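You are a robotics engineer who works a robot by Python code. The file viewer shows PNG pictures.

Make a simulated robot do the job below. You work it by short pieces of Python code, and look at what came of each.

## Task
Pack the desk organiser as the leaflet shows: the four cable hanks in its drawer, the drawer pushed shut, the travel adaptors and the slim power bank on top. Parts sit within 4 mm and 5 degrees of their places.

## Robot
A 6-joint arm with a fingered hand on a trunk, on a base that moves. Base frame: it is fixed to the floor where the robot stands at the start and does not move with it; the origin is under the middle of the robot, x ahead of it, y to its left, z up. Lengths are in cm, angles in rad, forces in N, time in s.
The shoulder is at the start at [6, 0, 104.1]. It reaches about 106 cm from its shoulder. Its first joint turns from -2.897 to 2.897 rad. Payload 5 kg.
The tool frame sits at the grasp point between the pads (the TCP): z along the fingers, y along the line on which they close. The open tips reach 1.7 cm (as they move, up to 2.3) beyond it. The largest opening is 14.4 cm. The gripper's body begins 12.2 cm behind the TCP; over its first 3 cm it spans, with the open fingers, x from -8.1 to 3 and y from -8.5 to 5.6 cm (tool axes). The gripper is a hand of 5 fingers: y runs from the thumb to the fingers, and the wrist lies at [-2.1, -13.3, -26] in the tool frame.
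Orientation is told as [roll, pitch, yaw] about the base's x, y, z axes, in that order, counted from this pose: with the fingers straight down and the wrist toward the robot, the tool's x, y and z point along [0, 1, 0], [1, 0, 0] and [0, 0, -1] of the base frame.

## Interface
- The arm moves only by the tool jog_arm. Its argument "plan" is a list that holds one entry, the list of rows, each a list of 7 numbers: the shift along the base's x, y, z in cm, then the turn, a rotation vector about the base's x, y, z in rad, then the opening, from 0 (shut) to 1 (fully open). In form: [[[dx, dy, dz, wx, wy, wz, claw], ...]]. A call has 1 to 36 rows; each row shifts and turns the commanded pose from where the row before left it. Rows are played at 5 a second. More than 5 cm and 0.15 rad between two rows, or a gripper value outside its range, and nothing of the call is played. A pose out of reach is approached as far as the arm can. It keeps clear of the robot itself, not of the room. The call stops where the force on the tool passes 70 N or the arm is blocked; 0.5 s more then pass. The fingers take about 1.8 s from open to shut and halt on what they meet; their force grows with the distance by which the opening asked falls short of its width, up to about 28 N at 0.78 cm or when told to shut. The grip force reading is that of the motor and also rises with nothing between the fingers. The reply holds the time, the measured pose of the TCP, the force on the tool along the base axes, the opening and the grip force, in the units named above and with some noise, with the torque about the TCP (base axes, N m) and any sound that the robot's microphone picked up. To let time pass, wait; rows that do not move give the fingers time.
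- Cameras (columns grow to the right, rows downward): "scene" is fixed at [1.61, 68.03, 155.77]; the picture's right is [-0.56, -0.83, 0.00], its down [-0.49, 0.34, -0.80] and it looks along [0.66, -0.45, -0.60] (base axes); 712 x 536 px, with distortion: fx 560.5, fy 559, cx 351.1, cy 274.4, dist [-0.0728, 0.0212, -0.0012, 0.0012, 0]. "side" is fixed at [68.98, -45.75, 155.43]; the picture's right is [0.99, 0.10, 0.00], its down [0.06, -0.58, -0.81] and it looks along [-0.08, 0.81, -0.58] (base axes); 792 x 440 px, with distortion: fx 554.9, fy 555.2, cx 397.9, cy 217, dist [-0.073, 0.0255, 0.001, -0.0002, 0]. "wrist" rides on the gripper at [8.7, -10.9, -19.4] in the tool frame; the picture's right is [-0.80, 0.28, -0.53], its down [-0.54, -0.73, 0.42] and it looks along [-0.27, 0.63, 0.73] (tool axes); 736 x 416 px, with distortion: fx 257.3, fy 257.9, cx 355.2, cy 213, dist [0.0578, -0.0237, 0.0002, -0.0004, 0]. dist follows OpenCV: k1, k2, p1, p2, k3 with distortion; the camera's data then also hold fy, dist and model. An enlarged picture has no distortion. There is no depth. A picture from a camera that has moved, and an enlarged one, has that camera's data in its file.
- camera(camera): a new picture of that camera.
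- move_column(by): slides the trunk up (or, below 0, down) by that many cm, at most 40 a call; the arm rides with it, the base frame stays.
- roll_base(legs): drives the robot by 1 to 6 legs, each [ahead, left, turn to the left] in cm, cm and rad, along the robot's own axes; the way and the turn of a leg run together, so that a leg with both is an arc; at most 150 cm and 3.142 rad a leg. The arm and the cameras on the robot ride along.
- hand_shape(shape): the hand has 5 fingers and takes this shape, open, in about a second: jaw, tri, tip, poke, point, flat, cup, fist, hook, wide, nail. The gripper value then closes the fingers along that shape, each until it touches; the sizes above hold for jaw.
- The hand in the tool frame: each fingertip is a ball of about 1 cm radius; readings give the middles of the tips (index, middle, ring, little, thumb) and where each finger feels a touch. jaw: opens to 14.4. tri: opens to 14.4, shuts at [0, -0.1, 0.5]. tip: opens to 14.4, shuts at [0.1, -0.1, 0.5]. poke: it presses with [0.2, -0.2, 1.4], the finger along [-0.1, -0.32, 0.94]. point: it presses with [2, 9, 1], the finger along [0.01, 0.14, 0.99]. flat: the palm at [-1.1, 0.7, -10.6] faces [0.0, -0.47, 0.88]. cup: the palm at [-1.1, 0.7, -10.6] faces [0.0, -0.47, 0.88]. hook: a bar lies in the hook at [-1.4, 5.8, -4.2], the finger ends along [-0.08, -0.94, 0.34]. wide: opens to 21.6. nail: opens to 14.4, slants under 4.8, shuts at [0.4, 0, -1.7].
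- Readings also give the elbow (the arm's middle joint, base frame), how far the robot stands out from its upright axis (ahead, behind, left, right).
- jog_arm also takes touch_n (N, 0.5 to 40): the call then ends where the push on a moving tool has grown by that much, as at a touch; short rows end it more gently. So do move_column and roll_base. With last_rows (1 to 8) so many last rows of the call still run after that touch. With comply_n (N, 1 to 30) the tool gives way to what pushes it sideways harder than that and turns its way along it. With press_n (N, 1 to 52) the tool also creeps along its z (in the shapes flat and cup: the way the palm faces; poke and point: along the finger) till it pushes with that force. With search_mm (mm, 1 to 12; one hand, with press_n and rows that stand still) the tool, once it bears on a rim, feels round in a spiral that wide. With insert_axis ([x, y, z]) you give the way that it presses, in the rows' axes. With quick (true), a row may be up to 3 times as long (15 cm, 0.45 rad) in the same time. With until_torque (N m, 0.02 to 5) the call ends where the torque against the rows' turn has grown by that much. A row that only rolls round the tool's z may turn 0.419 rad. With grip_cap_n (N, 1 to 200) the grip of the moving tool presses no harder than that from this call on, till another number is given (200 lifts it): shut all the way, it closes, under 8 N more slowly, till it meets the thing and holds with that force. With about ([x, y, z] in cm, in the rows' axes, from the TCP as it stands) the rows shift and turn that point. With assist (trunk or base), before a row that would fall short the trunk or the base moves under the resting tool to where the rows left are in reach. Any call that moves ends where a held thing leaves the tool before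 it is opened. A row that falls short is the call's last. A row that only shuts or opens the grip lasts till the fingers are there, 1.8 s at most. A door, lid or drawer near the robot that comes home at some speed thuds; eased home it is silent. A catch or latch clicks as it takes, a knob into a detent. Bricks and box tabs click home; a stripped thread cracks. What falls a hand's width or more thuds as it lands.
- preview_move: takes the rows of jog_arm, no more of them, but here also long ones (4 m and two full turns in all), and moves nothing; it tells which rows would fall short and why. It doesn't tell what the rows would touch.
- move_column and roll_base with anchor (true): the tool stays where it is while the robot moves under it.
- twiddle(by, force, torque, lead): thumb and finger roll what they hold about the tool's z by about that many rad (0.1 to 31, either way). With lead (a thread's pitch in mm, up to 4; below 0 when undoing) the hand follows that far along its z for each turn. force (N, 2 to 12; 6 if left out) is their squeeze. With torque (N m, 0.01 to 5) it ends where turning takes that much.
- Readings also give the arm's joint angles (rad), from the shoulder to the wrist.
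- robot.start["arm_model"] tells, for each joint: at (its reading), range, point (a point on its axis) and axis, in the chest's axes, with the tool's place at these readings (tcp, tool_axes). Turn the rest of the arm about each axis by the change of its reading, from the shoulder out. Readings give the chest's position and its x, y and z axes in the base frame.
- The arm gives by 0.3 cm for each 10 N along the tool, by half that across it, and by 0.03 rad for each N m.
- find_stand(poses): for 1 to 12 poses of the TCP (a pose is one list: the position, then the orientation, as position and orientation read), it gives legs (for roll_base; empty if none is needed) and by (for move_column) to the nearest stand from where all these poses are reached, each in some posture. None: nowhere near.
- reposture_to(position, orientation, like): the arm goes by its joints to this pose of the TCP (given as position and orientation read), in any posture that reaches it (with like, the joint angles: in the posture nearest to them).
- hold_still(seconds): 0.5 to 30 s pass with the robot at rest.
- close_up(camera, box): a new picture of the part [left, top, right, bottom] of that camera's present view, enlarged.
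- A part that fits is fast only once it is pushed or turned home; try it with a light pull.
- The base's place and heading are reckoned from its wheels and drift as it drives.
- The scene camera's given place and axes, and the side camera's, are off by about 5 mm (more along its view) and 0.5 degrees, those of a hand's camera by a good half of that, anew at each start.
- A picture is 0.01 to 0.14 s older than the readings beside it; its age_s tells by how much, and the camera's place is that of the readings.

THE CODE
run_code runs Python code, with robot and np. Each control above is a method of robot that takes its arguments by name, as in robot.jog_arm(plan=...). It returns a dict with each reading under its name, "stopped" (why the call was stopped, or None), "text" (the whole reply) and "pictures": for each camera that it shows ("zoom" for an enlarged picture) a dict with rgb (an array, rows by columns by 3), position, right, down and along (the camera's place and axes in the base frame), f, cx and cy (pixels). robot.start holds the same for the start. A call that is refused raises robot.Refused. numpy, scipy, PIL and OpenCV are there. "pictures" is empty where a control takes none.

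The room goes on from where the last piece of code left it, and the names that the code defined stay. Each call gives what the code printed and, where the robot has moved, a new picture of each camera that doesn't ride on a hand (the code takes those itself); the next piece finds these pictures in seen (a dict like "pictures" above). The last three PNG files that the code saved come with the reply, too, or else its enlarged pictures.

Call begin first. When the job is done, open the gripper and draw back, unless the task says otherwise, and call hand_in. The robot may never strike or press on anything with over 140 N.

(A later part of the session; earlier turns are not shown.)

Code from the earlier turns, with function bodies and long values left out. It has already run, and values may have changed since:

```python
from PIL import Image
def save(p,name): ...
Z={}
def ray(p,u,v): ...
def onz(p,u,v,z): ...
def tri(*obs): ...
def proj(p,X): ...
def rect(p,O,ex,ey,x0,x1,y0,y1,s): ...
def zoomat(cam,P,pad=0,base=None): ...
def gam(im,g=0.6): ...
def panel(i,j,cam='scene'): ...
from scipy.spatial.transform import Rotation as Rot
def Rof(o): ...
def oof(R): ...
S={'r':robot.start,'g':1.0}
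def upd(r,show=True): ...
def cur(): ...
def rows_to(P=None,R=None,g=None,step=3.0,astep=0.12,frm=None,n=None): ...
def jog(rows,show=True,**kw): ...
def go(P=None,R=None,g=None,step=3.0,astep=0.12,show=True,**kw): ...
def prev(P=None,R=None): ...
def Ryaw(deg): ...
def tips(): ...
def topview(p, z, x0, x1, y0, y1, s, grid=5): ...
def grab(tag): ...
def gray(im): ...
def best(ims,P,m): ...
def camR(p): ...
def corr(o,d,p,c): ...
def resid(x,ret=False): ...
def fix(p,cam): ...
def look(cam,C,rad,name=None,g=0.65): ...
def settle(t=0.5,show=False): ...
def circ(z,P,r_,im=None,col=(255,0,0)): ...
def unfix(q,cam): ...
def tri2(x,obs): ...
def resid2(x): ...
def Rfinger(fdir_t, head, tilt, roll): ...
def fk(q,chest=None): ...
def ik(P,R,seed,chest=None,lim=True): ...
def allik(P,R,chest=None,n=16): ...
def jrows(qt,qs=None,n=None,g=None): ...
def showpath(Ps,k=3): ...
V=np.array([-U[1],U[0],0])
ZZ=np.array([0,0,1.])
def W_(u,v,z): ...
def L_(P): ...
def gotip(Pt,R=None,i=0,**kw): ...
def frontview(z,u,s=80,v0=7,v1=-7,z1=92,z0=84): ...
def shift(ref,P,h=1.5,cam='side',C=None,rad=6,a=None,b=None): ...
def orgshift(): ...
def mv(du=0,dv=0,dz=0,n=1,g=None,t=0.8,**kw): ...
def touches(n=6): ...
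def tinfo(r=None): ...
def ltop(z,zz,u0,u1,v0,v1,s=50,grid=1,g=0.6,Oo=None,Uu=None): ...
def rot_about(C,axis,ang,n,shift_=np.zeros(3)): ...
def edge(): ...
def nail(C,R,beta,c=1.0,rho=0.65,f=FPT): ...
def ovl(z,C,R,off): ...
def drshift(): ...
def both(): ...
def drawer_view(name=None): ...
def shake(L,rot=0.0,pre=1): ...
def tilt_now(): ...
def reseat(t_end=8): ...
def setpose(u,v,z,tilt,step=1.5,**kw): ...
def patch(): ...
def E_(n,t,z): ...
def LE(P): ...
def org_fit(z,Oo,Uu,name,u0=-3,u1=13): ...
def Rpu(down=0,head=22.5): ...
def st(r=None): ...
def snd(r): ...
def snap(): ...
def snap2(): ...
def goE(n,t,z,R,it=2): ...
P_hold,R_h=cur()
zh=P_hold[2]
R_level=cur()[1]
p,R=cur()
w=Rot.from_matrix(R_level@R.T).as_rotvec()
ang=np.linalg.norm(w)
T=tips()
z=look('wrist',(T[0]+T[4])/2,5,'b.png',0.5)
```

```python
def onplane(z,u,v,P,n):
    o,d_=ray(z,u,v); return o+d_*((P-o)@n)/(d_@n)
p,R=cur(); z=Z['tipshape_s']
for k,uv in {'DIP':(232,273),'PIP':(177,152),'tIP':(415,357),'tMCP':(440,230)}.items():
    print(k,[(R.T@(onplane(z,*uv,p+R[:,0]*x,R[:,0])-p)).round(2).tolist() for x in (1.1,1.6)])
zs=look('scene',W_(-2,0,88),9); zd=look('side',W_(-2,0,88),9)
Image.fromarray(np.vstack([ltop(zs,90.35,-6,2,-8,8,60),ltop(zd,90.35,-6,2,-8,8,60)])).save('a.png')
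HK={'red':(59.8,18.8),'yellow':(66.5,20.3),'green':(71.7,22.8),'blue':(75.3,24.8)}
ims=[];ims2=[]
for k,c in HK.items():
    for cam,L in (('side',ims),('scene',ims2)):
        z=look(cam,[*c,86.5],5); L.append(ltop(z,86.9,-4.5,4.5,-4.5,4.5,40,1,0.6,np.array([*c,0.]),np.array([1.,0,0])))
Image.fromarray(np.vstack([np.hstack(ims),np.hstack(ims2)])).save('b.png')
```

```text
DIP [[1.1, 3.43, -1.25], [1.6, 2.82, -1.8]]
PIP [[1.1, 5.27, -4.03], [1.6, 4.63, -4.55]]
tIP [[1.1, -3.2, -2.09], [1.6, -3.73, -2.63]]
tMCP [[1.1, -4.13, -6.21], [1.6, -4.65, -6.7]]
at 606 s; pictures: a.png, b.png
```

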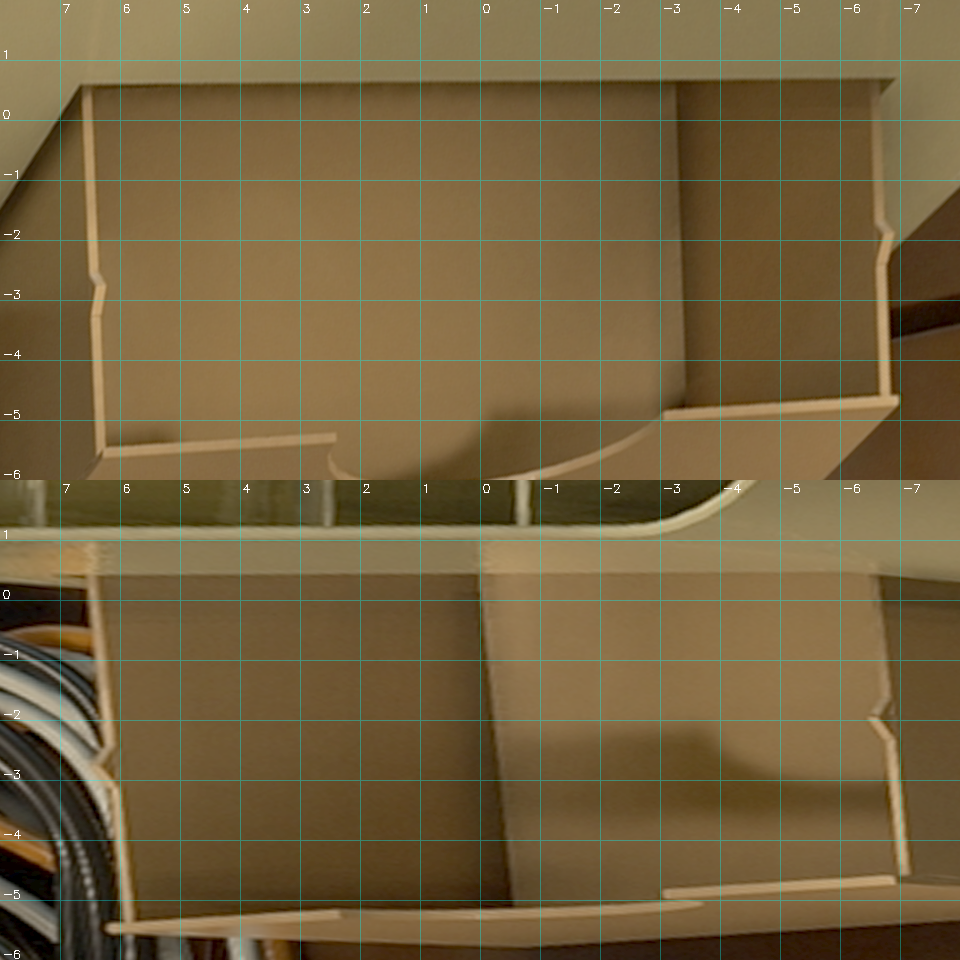

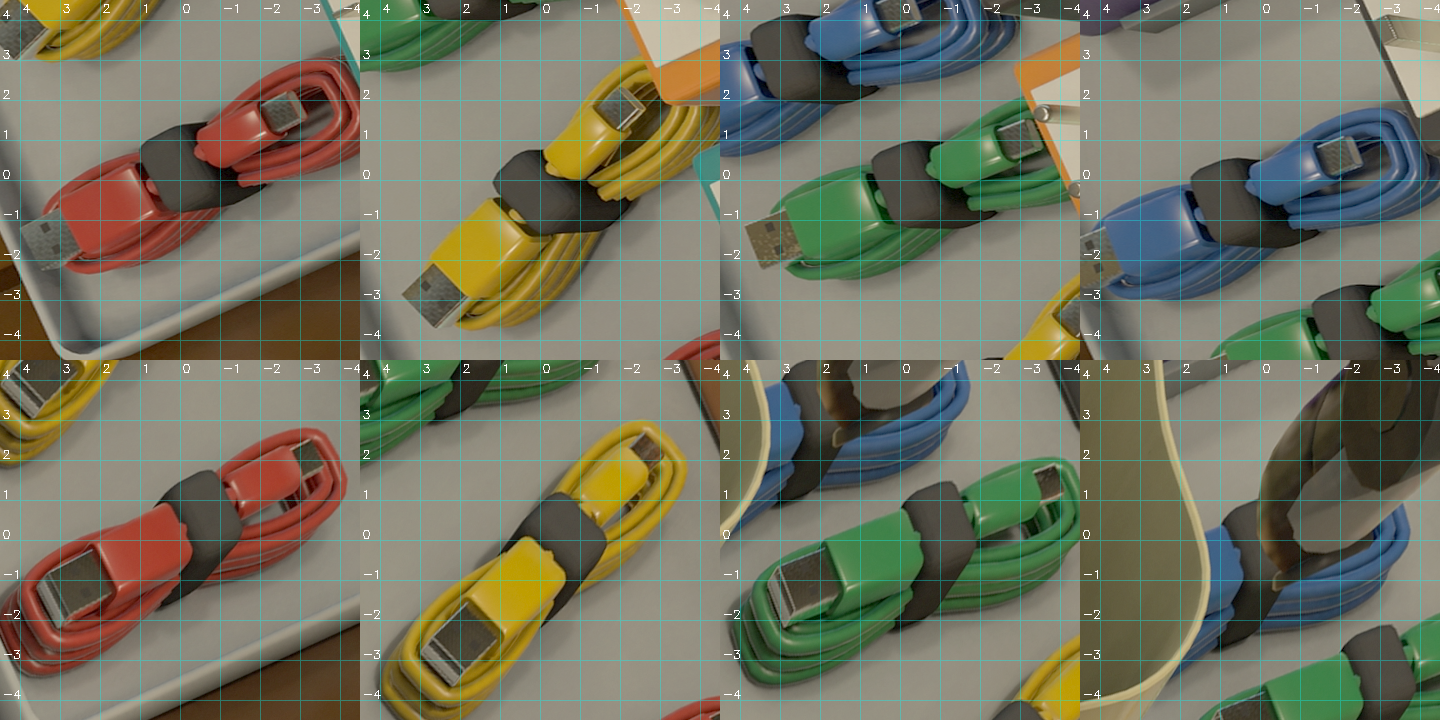

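```python
jog([[0,0,0,0,0,0,0.3]]*3,show=False); settle()
Rd=Rof([0,np.radians(-22),np.radians(12.3)])
def gt(Pt,R,i=0,step=2,touch=None,tol=0.12,it=2):
    for k in range(it):
        kw={'touch_n':touch} if touch else {}
        r=go(np.array(Pt)-R@np.array(S['r']['fingertips'][i]),R,step=step,show=False,**kw); st_=r['stopped']; settle()
        if st_: print('STOP',st_); break
        if np.linalg.norm(tips()[i]-Pt)<tol: break
    print('tip',L_(tips()[i]),S['r']['mean force'] if 'mean force' in S['r'] else '')
gt(W_(-3.2,-0.3,96),Rd); print(L_(tips()))
gt(W_(-3.3,-0.3,88.3),Rd,step=1.2,touch=3); print(L_(tips()))
mv(-2.6,0,0,n=10)
zs=look('scene',W_(-2,0,88),10,'a.png'); zd=look('side',W_(-3,0,88),10,'b.png')
zw=look('wrist',W_(-2,0,88),9,'c.png')
```

```text
tip [-3.18 -0.41 96.  ] [-0.35, -0.15, -0.12]
[[ -3.18  -0.41  96.  ]
 [ -9.09  -1.49 101.38]
 [-10.02  -3.89 102.4 ]
 [-10.48  -5.55 103.2 ]
 [ -9.13  -0.44  93.87]]
STOP stopped in row 7: the force on the tool changed by as much as was asked; the commanded pose now lies on the row's line, as far along as the tool got
tip [-3.46 -0.04 88.56] [0.17, -0.24, 0.72]
[[ -3.46  -0.04  88.56]
 [ -9.38  -1.15  93.93]
 [-10.31  -3.55  94.94]
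 [-10.78  -5.22  95.72]
 [ -9.51  -0.04  86.38]]
tip [-5.89 -0.33 88.61] F(u,v,z) [-0.47  0.69  2.69] ft [-0.01, 3.05, 0.62]  {'touch': [None, None, None, None, [0.51, -3.76, 1.61]]}
at 619 s; pictures: scene, side, a.png, b.png, c.png
```

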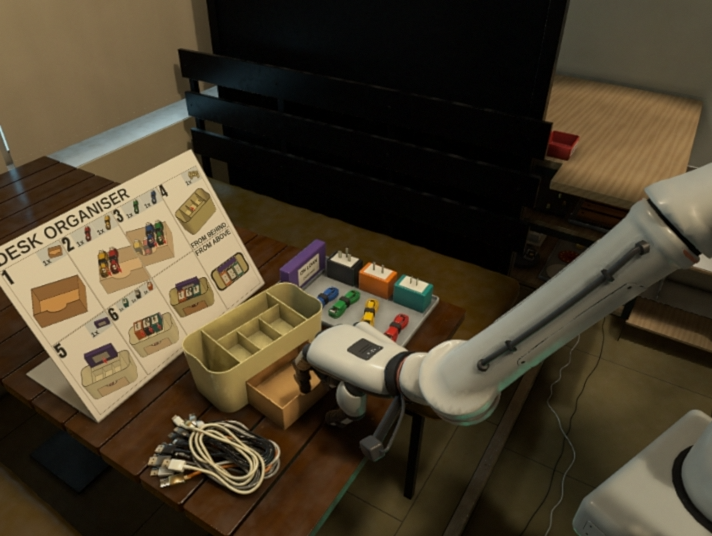

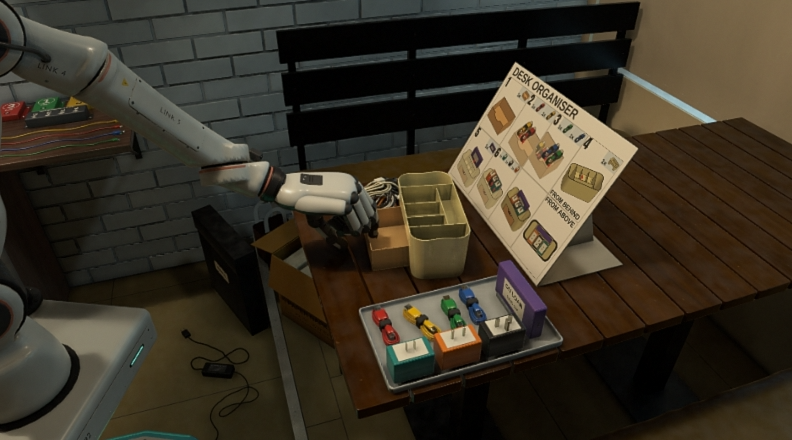

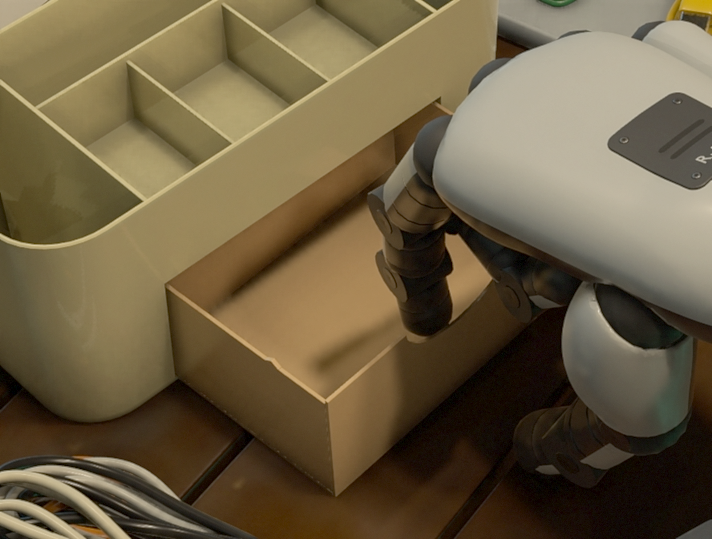

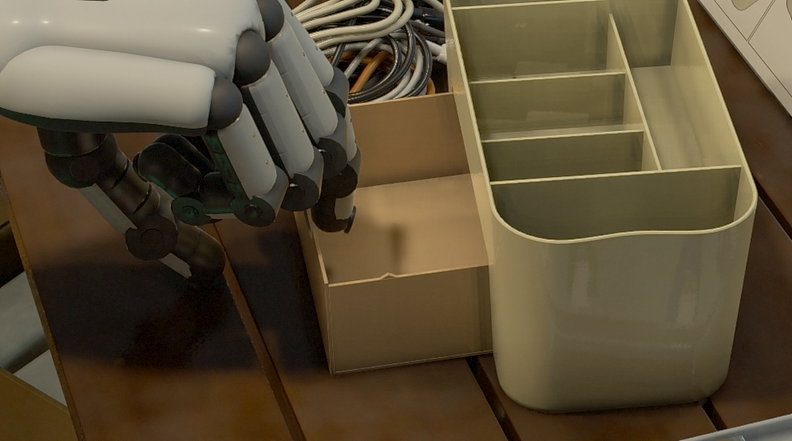

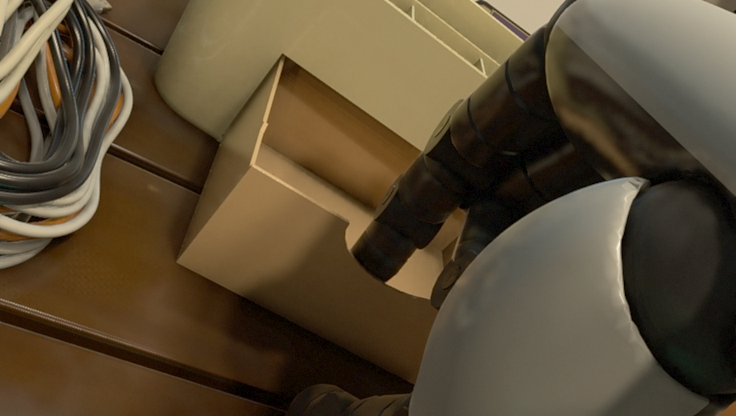

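```python
mv(0,0,0.25)
Image.fromarray(ltop(zs,85.33,-9,5,-8,8,60,1,0.45)).save('a.png')
Image.fromarray(ltop(zd,85.0,-9,5,-12,4,60,1,0.5)).save('b.png')
```

```text
tip [-5.93 -0.18 88.72] F(u,v,z) [ 0.21  0.29 -0.08] ft [-0.01, 3.05, 0.62]
at 621 s; pictures: scene, side, a.png, b.png
```

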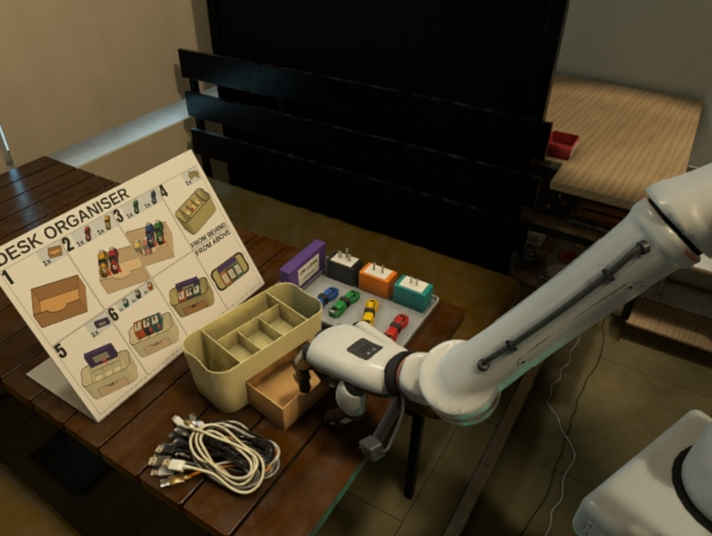

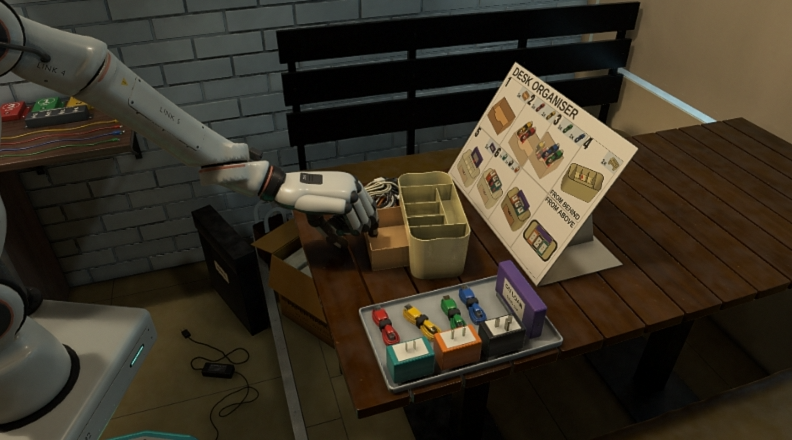

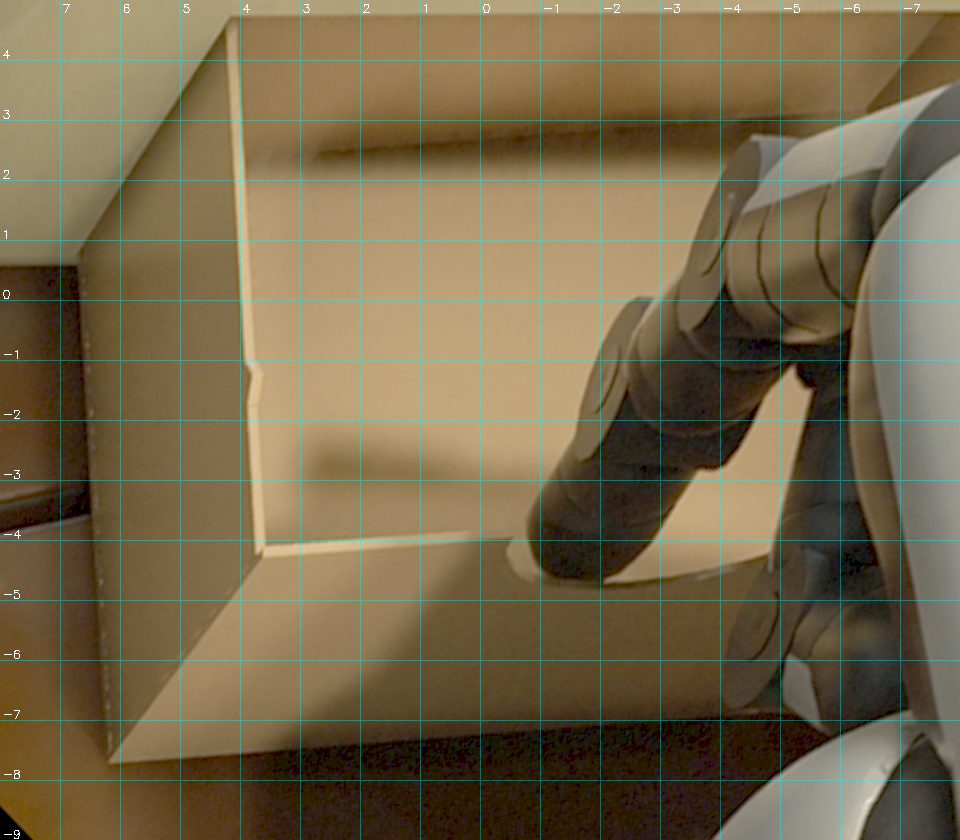

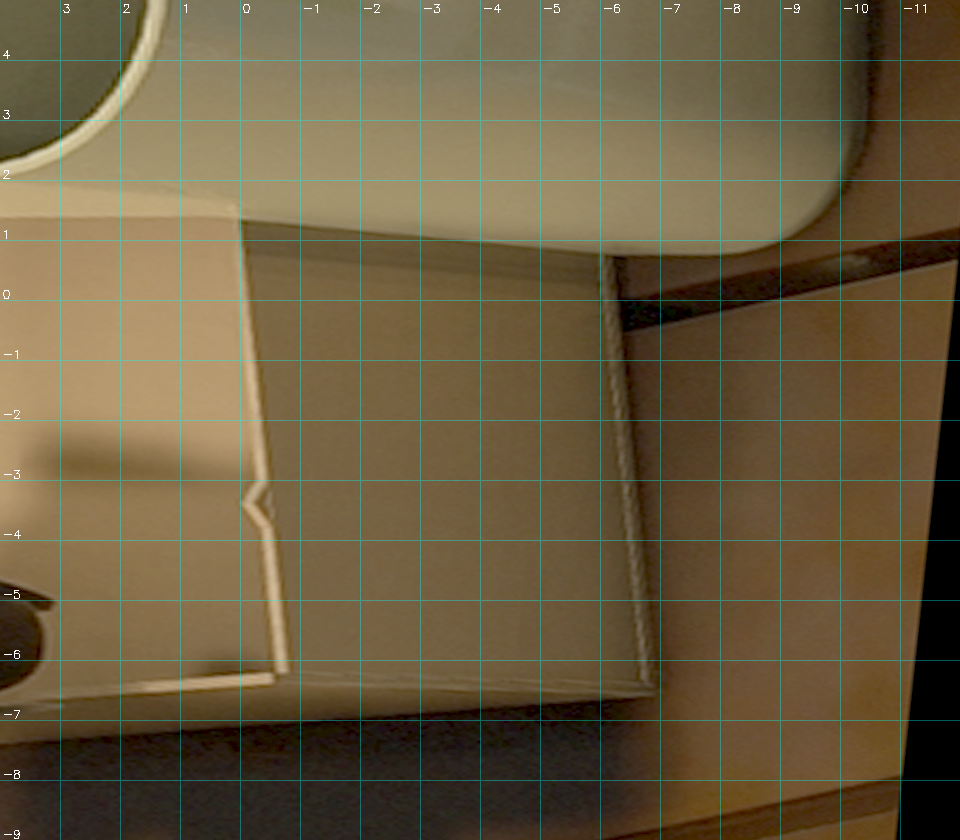

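```python
mv(0.9,0,0.1,n=2); mv(0,-3.8,0,n=4); mv(-1.55,0,0,n=8)
def drw(name=None):
    zs=look('scene',W_(-3,0,88),10); zd=look('side',W_(-3,-2,88),9)
    im=np.hstack([ltop(zs,85.0,-10,5,0,9,50,1,0.45),ltop(zd,85.0,-10,5,-11,0,50,1,0.5)])
    if name: Image.fromarray(im).save(name)
drw('a.png')
```

```text
tip [-4.94 -0.17 88.75] F(u,v,z) [-0.05 -0.02  0.14] ft [-0.01, 3.05, 0.62]   
tip [-5.04 -4.09 88.77] F(u,v,z) [-0.05  0.23 -0.14] ft [-0.01, 3.05, 0.62]   
tip [-6.6  -4.02 88.96] F(u,v,z) [ 0.1  -0.11 -0.21] ft [-0.01, 3.05, 0.62]
at 627 s; pictures: scene, side, a.png
```

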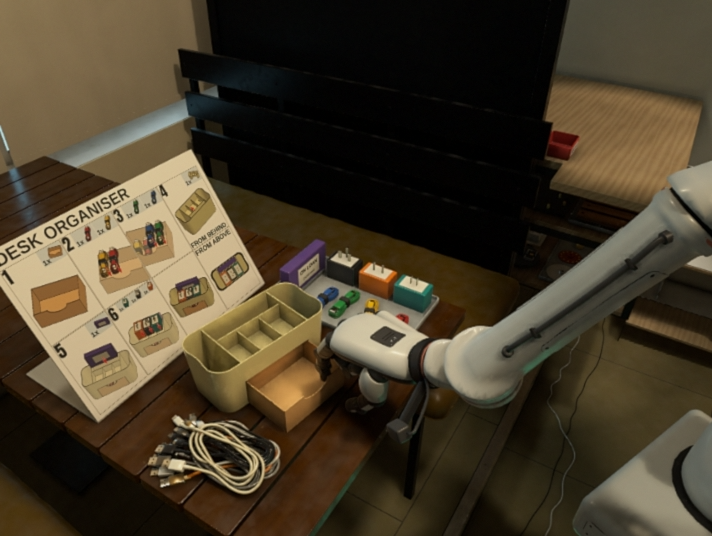

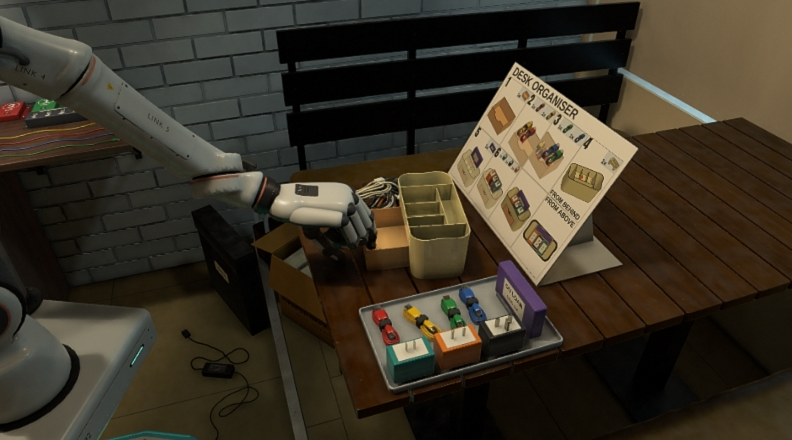

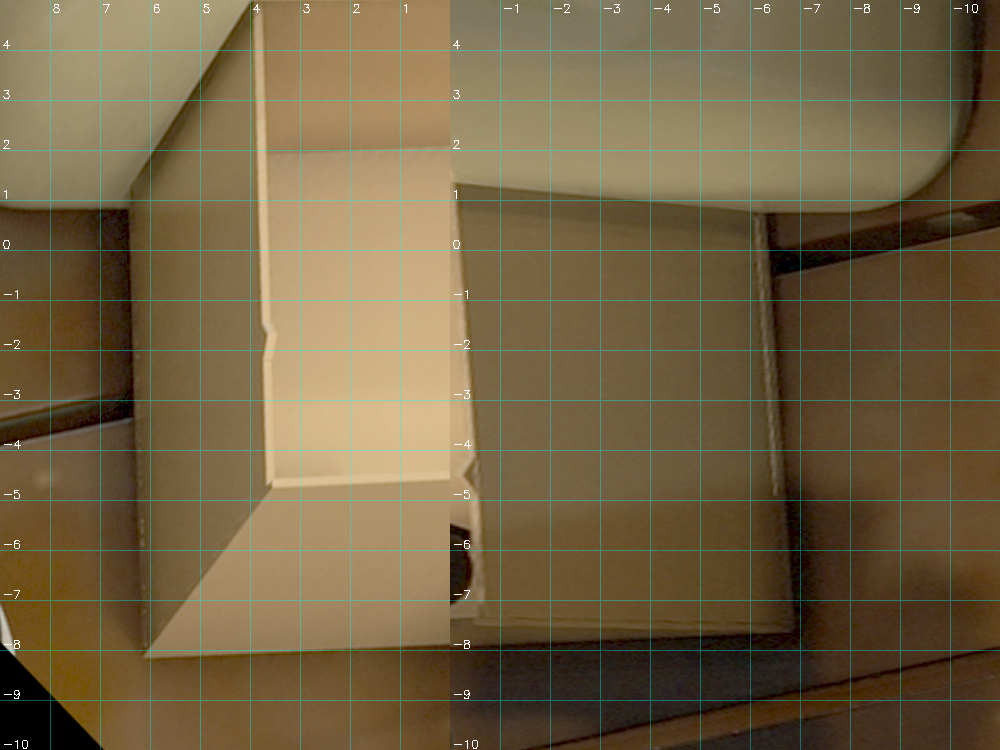

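```python
mv(1.0,0,0,n=2); mv(-0.5,0,10,n=5)
X1=np.array([1.,0,0])
go([72,8,104],Ryaw(-10),show=False); settle(); print(S['r']['position'])
save(robot.camera(camera='wrist')['pictures']['wrist'],'a.png')
ims=[];ims2=[];HZ={}
for k,c in HK.items():
    for cam,L in (('wrist',ims),('scene',ims2)):
        z=look(cam,[*c,86.5],5); HZ[k,cam]=z; L.append(ltop(z,87.25,-4.5,4.5,-4.5,4.5,44,1,0.6,np.array([*c,0.]),X1))
Image.fromarray(np.vstack([np.hstack(ims),np.hstack(ims2)])).save('b.png')
```

```text
tip [-5.54 -4.   88.68] F(u,v,z) [0.09 0.45 0.09] ft [-0.01, 3.05, 0.62]   
tip [-6.13 -4.01 98.66] F(u,v,z) [-0.09 -0.1  -0.14] ft [-0.01, 3.05, 0.62]   
[71.81, 7.81, 104.15]
at 634 s; pictures: scene, side, a.png, b.png
```

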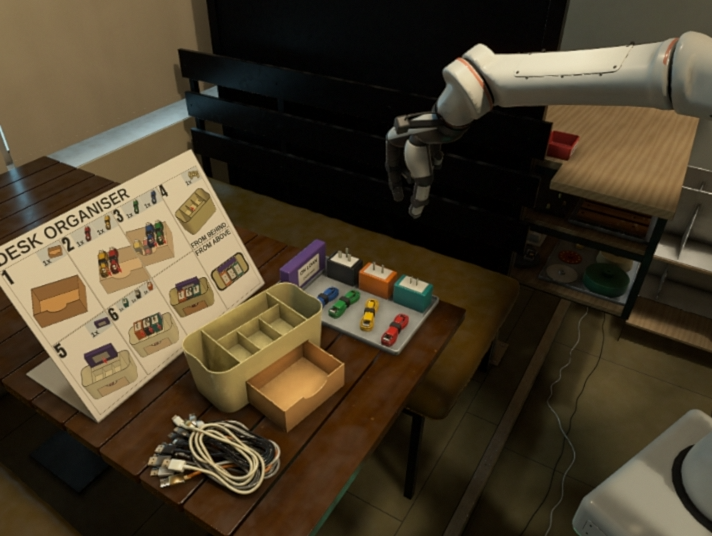

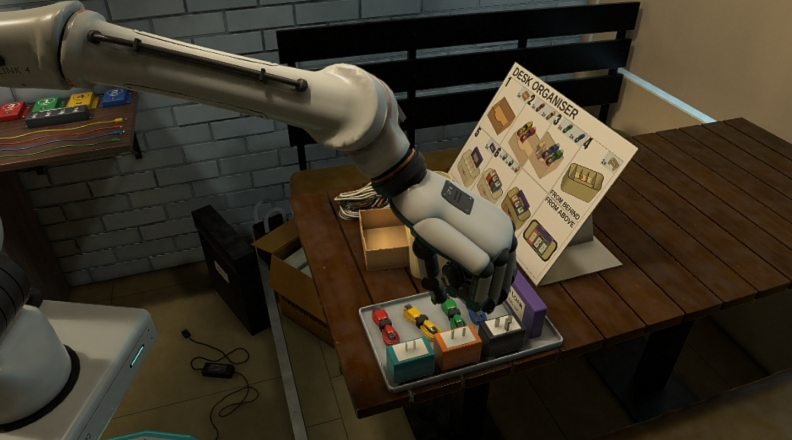

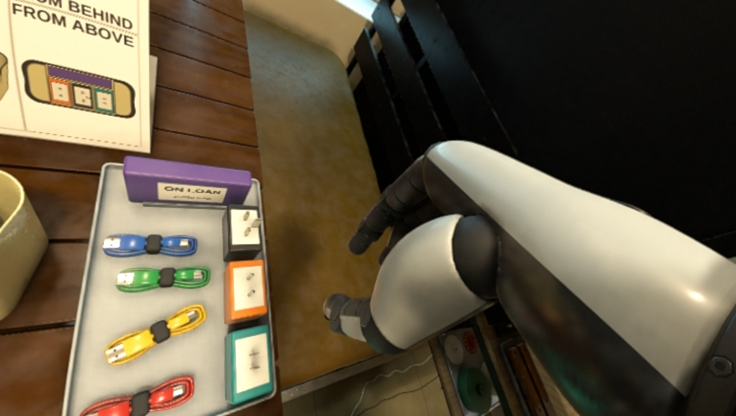

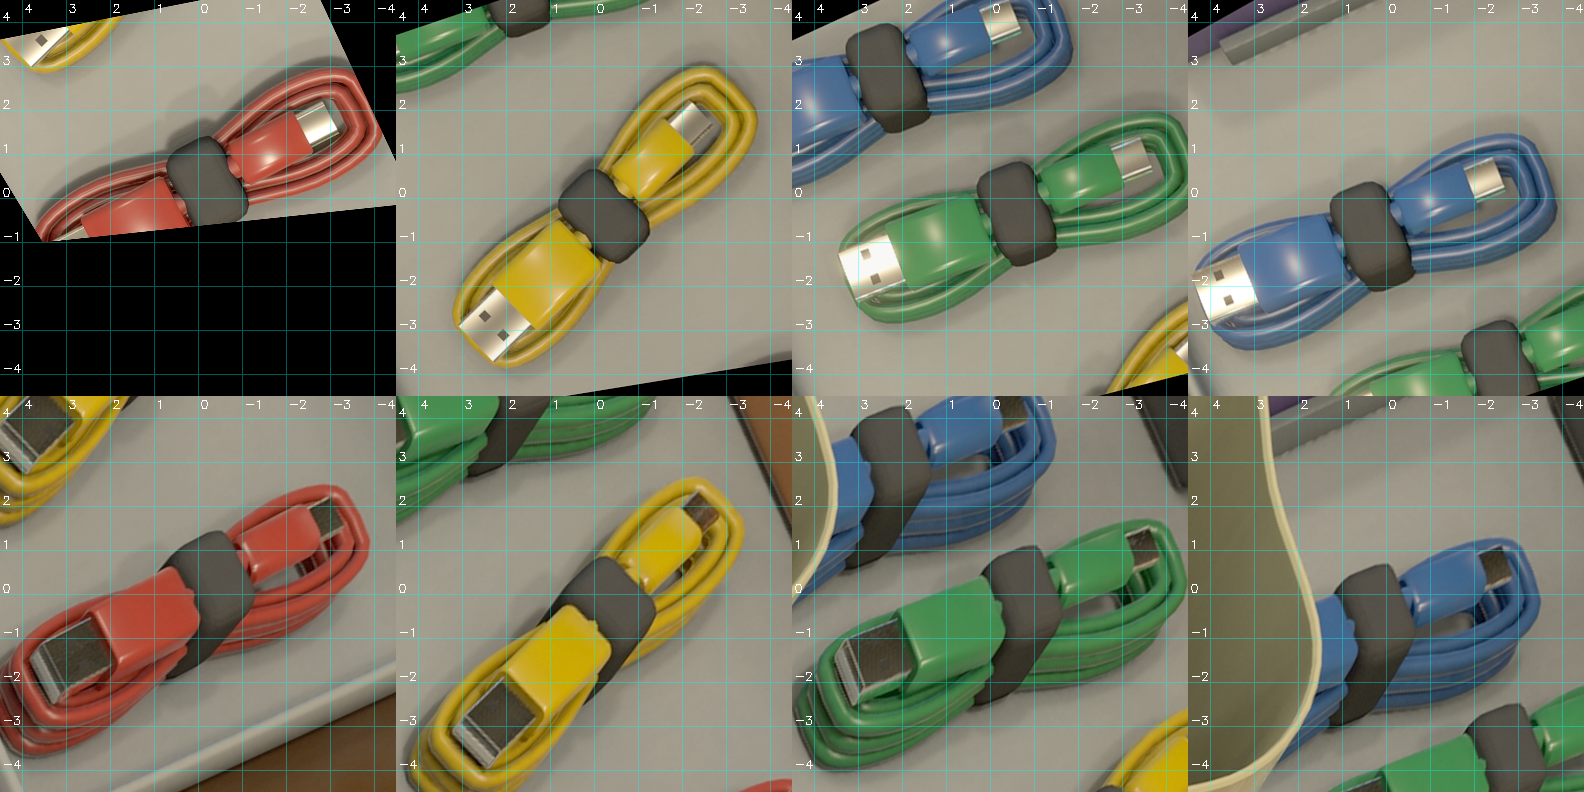

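```python
HP={'yellow':(66.09,20.07,135.8),'red':(60.19,18.6,118.6),'green':(71.34,22.19,109.2),'blue':(74.44,25.12,109.1)}
def Rh_(head,lean,pitch=0): return Ryaw(head-90)@Rot.from_rotvec([np.radians(pitch),0,0]).as_matrix()@Rot.from_rotvec([0,np.radians(lean),0]).as_matrix()
GP=np.array([0.03,-0.02,0.5])   # middle between the two balls
def gp(): p,R=cur(); return p+R@GP
def gg(P,R,step=2,touch=None,tol=0.1,it=2,astep=0.12,q=False):
    for k in range(it):
        kw={'touch_n':touch} if touch else {}
        r=go(np.array(P)-R@GP,R,step=step,astep=astep,show=False,**kw); st_=r['stopped']; settle()
        if 'short' in r['text'] or 'out of reach' in r['text']: print(r['text'])
        if st_: print('STOP',st_); break
        if np.linalg.norm(gp()-P)<tol: break
    if not q: print('gp',gp().round(2),'local',L_(gp()),'F',S['r']['mean force'],'w',S['r']['width'])
    return st_
def dirv(h): return np.array([np.cos(np.radians(h)),np.sin(np.radians(h)),0])
def hview(cam,c,h,zz=87.25,s=60,w=3.2):
    z=look(cam,[c[0],c[1],zz-0.5],5.2); return ltop(z,zz,-5,5,-w,w,s,1,0.6,np.array([c[0],c[1],0.]),dirv(h))
x,y,h=HP['yellow']
jog([[0,0,0,0,0,0,0.24]]*2,show=False)
gg(np.array([x,y,100]),Rh_(h,10),step=3,it=1); gg(np.array([x,y,92.0]),Rh_(h,10),touch=3)
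Image.fromarray(np.hstack([hview(c,(x,y),h) for c in ('wrist','scene','side')])).save('a.png')
look('side',[x,y,90],9,'b.png')
```

```text
gp [ 66.08  20.16 100.27] local [  0.63 -22.37 100.27] F [0.12, -0.17, 0.29] w 3.45
gp [66.26 20.09 91.88] local [  0.79 -22.48  91.88] F [-0.14, -0.43, -0.06] w 3.45
at 644 s; pictures: scene, side, a.png, b.png
```

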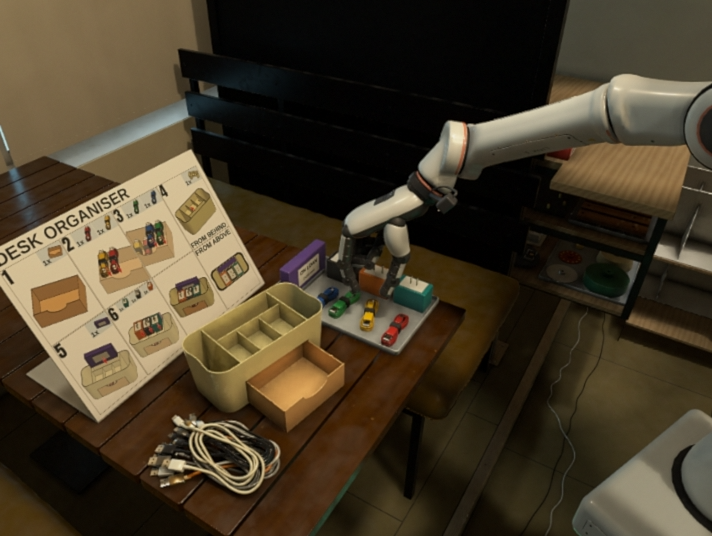

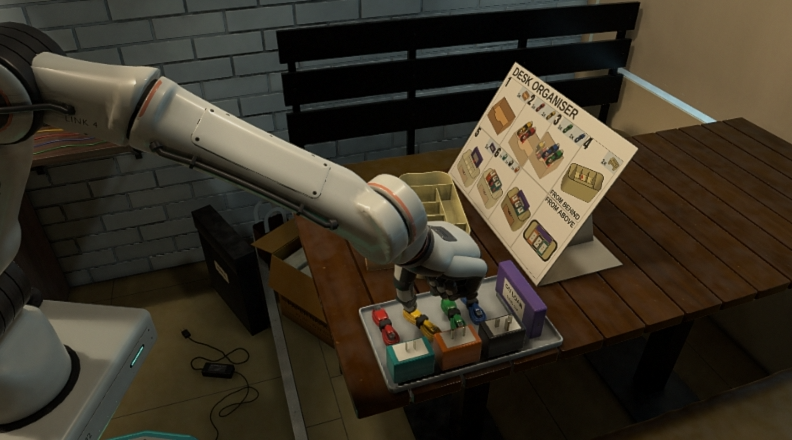

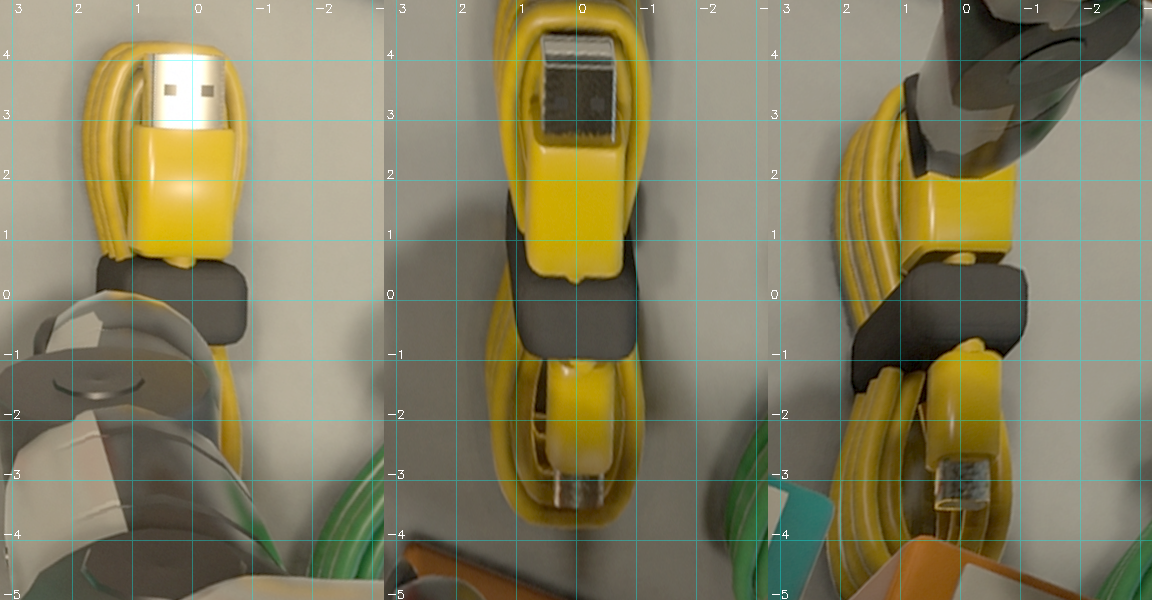

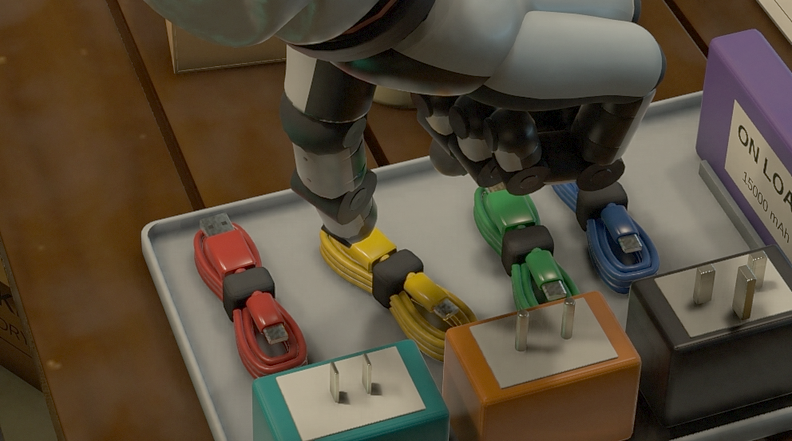

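```python
def close(cap=8,g=0.0):
    r=jog([[0,0,0,0,0,0,g]]*4,grip_cap_n=cap,show=False); r=settle(0.6); p,R=cur()
    print('w',r['width'],'gf',r['grip_force'],'F',r['mean force'],'touch',[None if t is None else t for t in r.get('touch',[])],'ft',r['fingertips'][0],r['fingertips'][4])
gg(np.array([x,y,86.75]),Rh_(h,10),step=1,touch=2.5)
close()
look('scene',[x,y,88],6,'a.png')
gg(gp()+[0,0,1.5],Rh_(h,10),step=0.5,it=1); gg(np.array([x,y,93]),Rh_(h,10),step=1.5,it=1)
look('scene',gp(),6,'b.png'); look('wrist',gp(),5.5,'c.png')
```

```text
STOP stopped in row 6: the force on the tool changed by as much as was asked; the commanded pose now lies on the row's line, as far along as the tool got
gp [66.09 20.1  86.73] local [  0.62 -22.42  86.73] F [-0.18, 0.21, 0.6] w 3.45
w 1.63 gf 7.8 F [0.29, 0.06, 0.04] touch [[0.09, 1.07, 0.6], None, None, None, [0.02, -1.03, 0.47]] ft [0.04, 1.83, 0.54] [0.01, -1.9, 0.34]
gp [66.21 20.15 88.07] local [  0.75 -22.41  88.07] F [-0.21, 0.36, -0.23] w 1.63
gp [65.97 19.98 93.32] local [  0.49 -22.52  93.32] F [-0.02, 0.02, -0.29] w 1.63
at 654 s; pictures: scene, side, a.png, b.png, c.png
```

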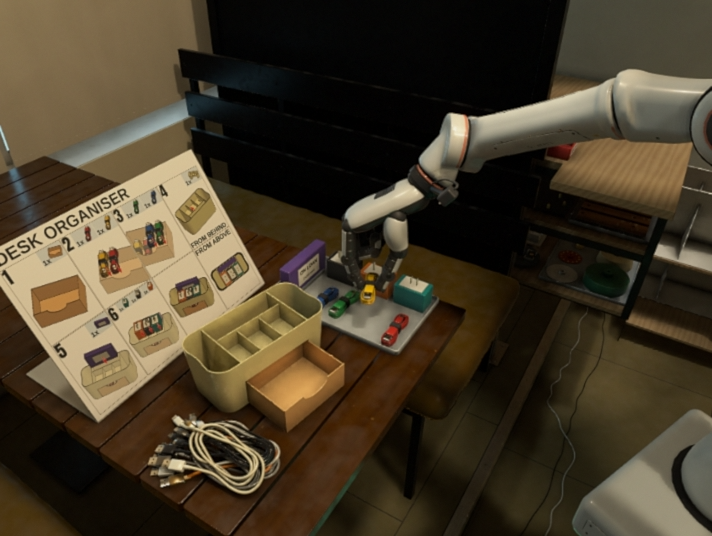

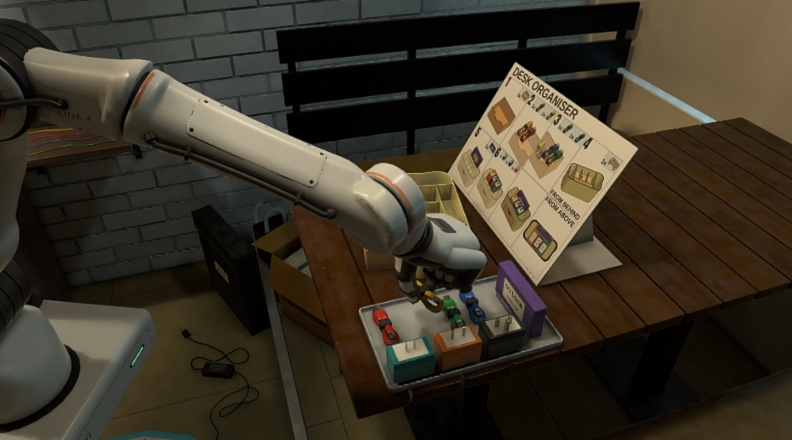

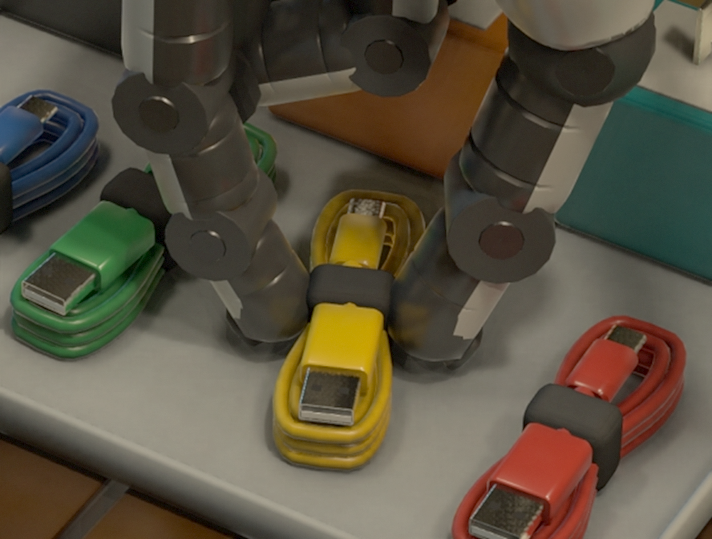

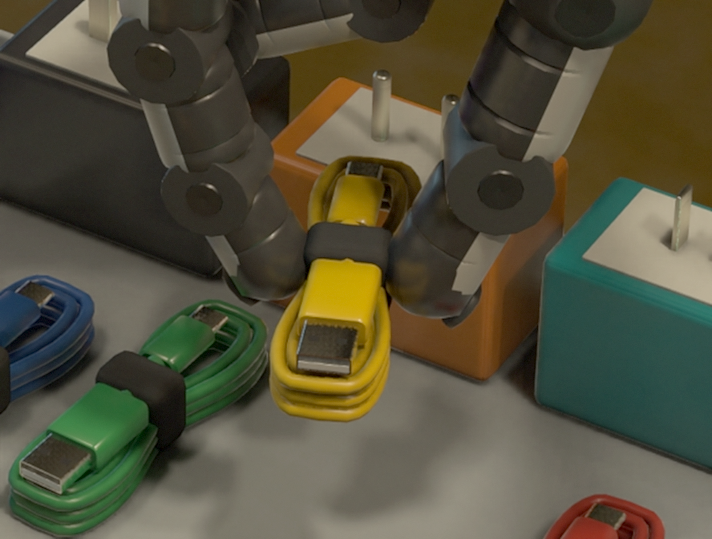

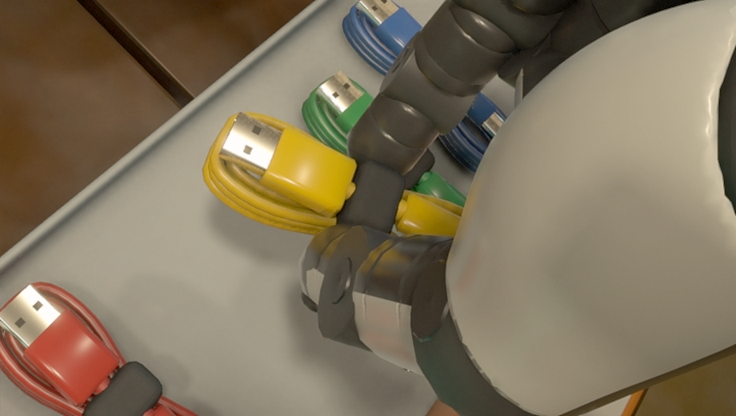

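```python
DH=14.5; Dc=W_(-2.95,-0.18,0)
def D_(a,b,z): return Dc+a*dirv(DH)+b*dirv(DH+90)+z*ZZ
def LD(P): P=np.array(P); return np.stack([(P-Dc)@dirv(DH),(P-Dc)@dirv(DH+90),P[...,2]],-1).round(2)
def dview(cam,zz,s=60,a0=-6,a1=6,b0=-7.5,b1=7.5,g=0.5,z=None):
    z=z or look(cam,D_((a0+a1)/2,(b0+b1)/2,zz),max(a1-a0,b1-b0)*0.55); return ltop(z,zz,a0,a1,b0,b1,s,1,g,Dc,dirv(DH))
gg(np.array([x-3,y+1,101]),Rh_(h,10),step=2,it=1)
gg(D_(-3,-6,101),Rh_(50,6),step=2,it=1)
gg(D_(-1.6,0,99),Rh_(DH,-2),step=2,it=1); gg(D_(-1.5,0,94),Rh_(DH,-2),step=1.5,touch=2.5)
print(S['r']['joint angles'])
look('side',gp()-[0,0,1],9,'a.png',0.55); look('scene',gp()-[0,0,2],9,'b.png',0.55)
Image.fromarray(dview('wrist',90.25)).save('c.png')
```

```text
gp [ 63.12  21.3  100.78] local [ -2.02 -20.63 100.78] F [-0.27, 0.14, -0.47] w 1.68
gp [ 56.64  34.63 101.12] local [ -5.52  -6.22 101.12] F [-0.26, -0.04, 0.01] w 1.68
gp [56.29 40.52 98.9 ] local [-4.6  -0.39 98.9 ] F [0.03, 0.42, -0.1] w 1.59
gp [56.35 40.69 93.78] local [-4.51 -0.23 93.78] F [0.05, 0.04, -0.68] w 1.62
[-0.86, 0.845, 0.0, 0.92, -1.302, 2.22, 1.374]
at 666 s; pictures: scene, side, a.png, b.png, c.png
```

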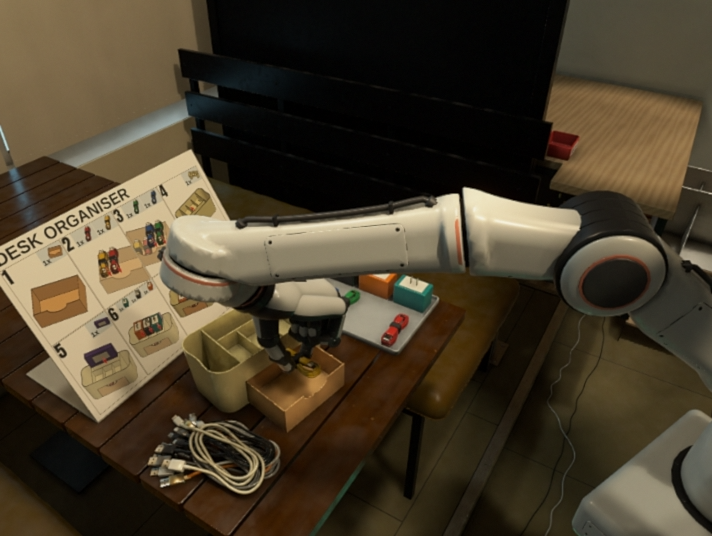

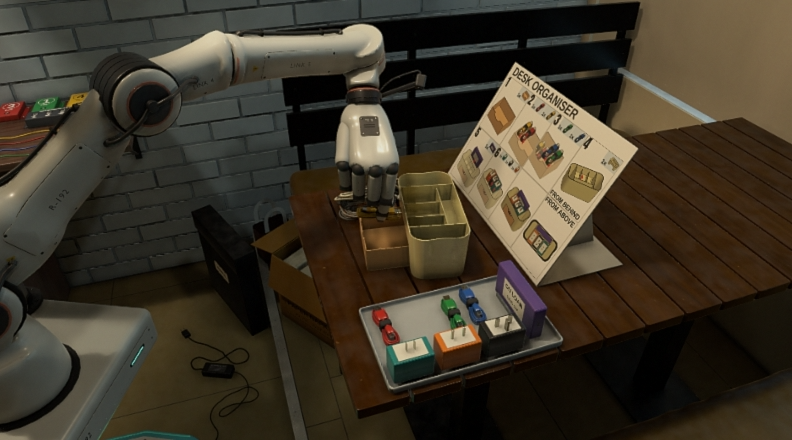

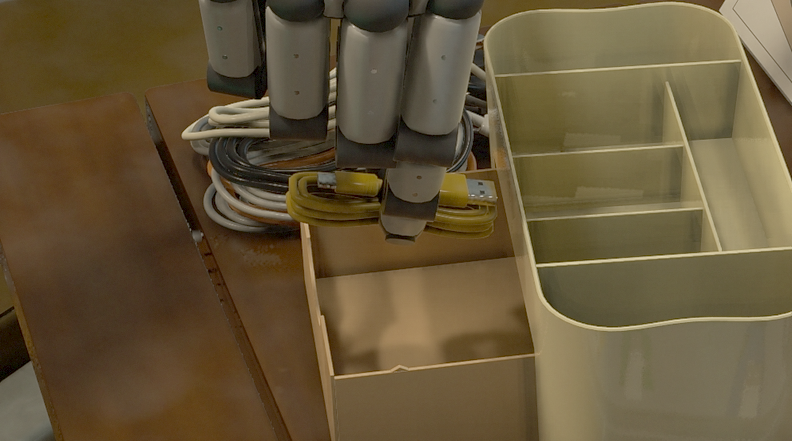

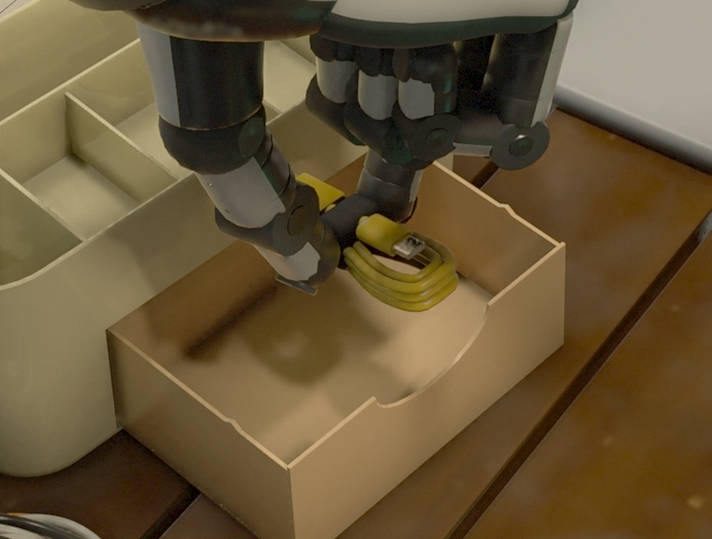

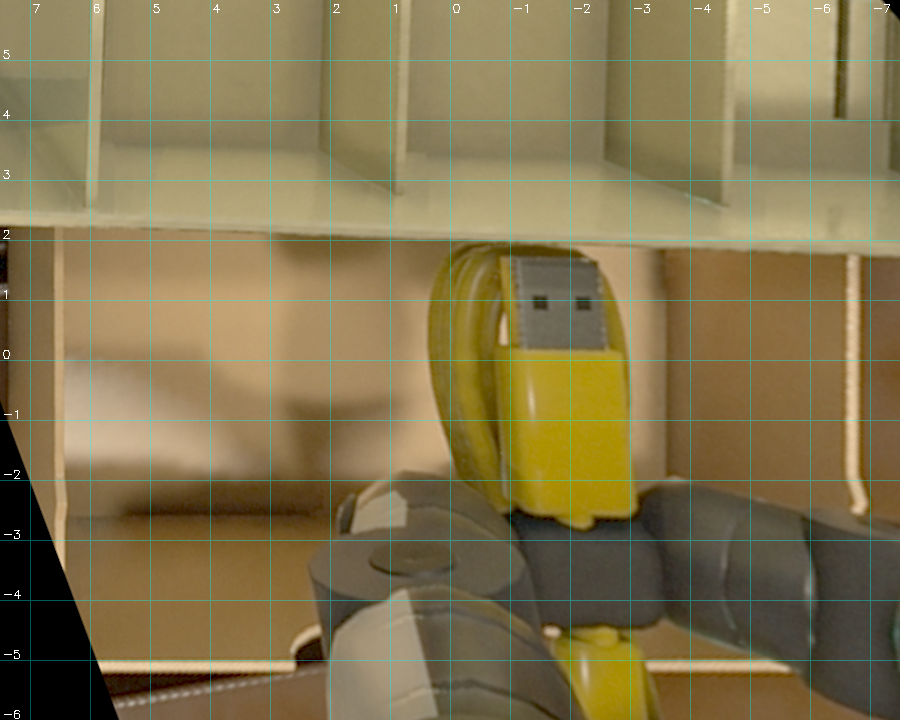

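```python
import inspect
r=robot.hold_still(seconds=0.5)
print(r['text'])
```

```text
clock: 666.8
position: [56.34, 40.67, 94.29]
orientation: [-0.034, -0.002, -1.316]
ft_force: [-0.2, 0.2, -0.1]
mean force: [-0.17, -0.45, -0.48]
wrist_torque: [0.01, -0.01, -0.04]
width: 1.62
grip_force: 8.1
shape: tip
fingertips: [[0.04, 1.83, 0.54], [-1.19, -0.25, -8.35], [-3.65, -0.66, -9.23], [-5.31, -0.76, -9.98], [0.16, -1.92, 0.44]]
touch: [[0.1, 1.05, 0.52], -, -, -, [0.07, -1.04, 0.37]]
joint angles: [-0.86, 0.845, 0.0, 0.92, -1.302, 2.22, 1.374]
elbow: [24.88, 22.06, 124.76]
trunk travel left (down, up): [-45.1, 13.9]
robot x, y, heading: [0.06, 0.18, -0.004]
stands out: [64.2, 31.9, 59.0, 31.9]
chest position: [-0.02, 0.17, 104.07]
chest axes: [[1.0, 0.0, -0.001], [0.0, 1.0, -0.0019], [0.001, 0.0019, 1.0]]
at 667 s; pictures: scene, side
```

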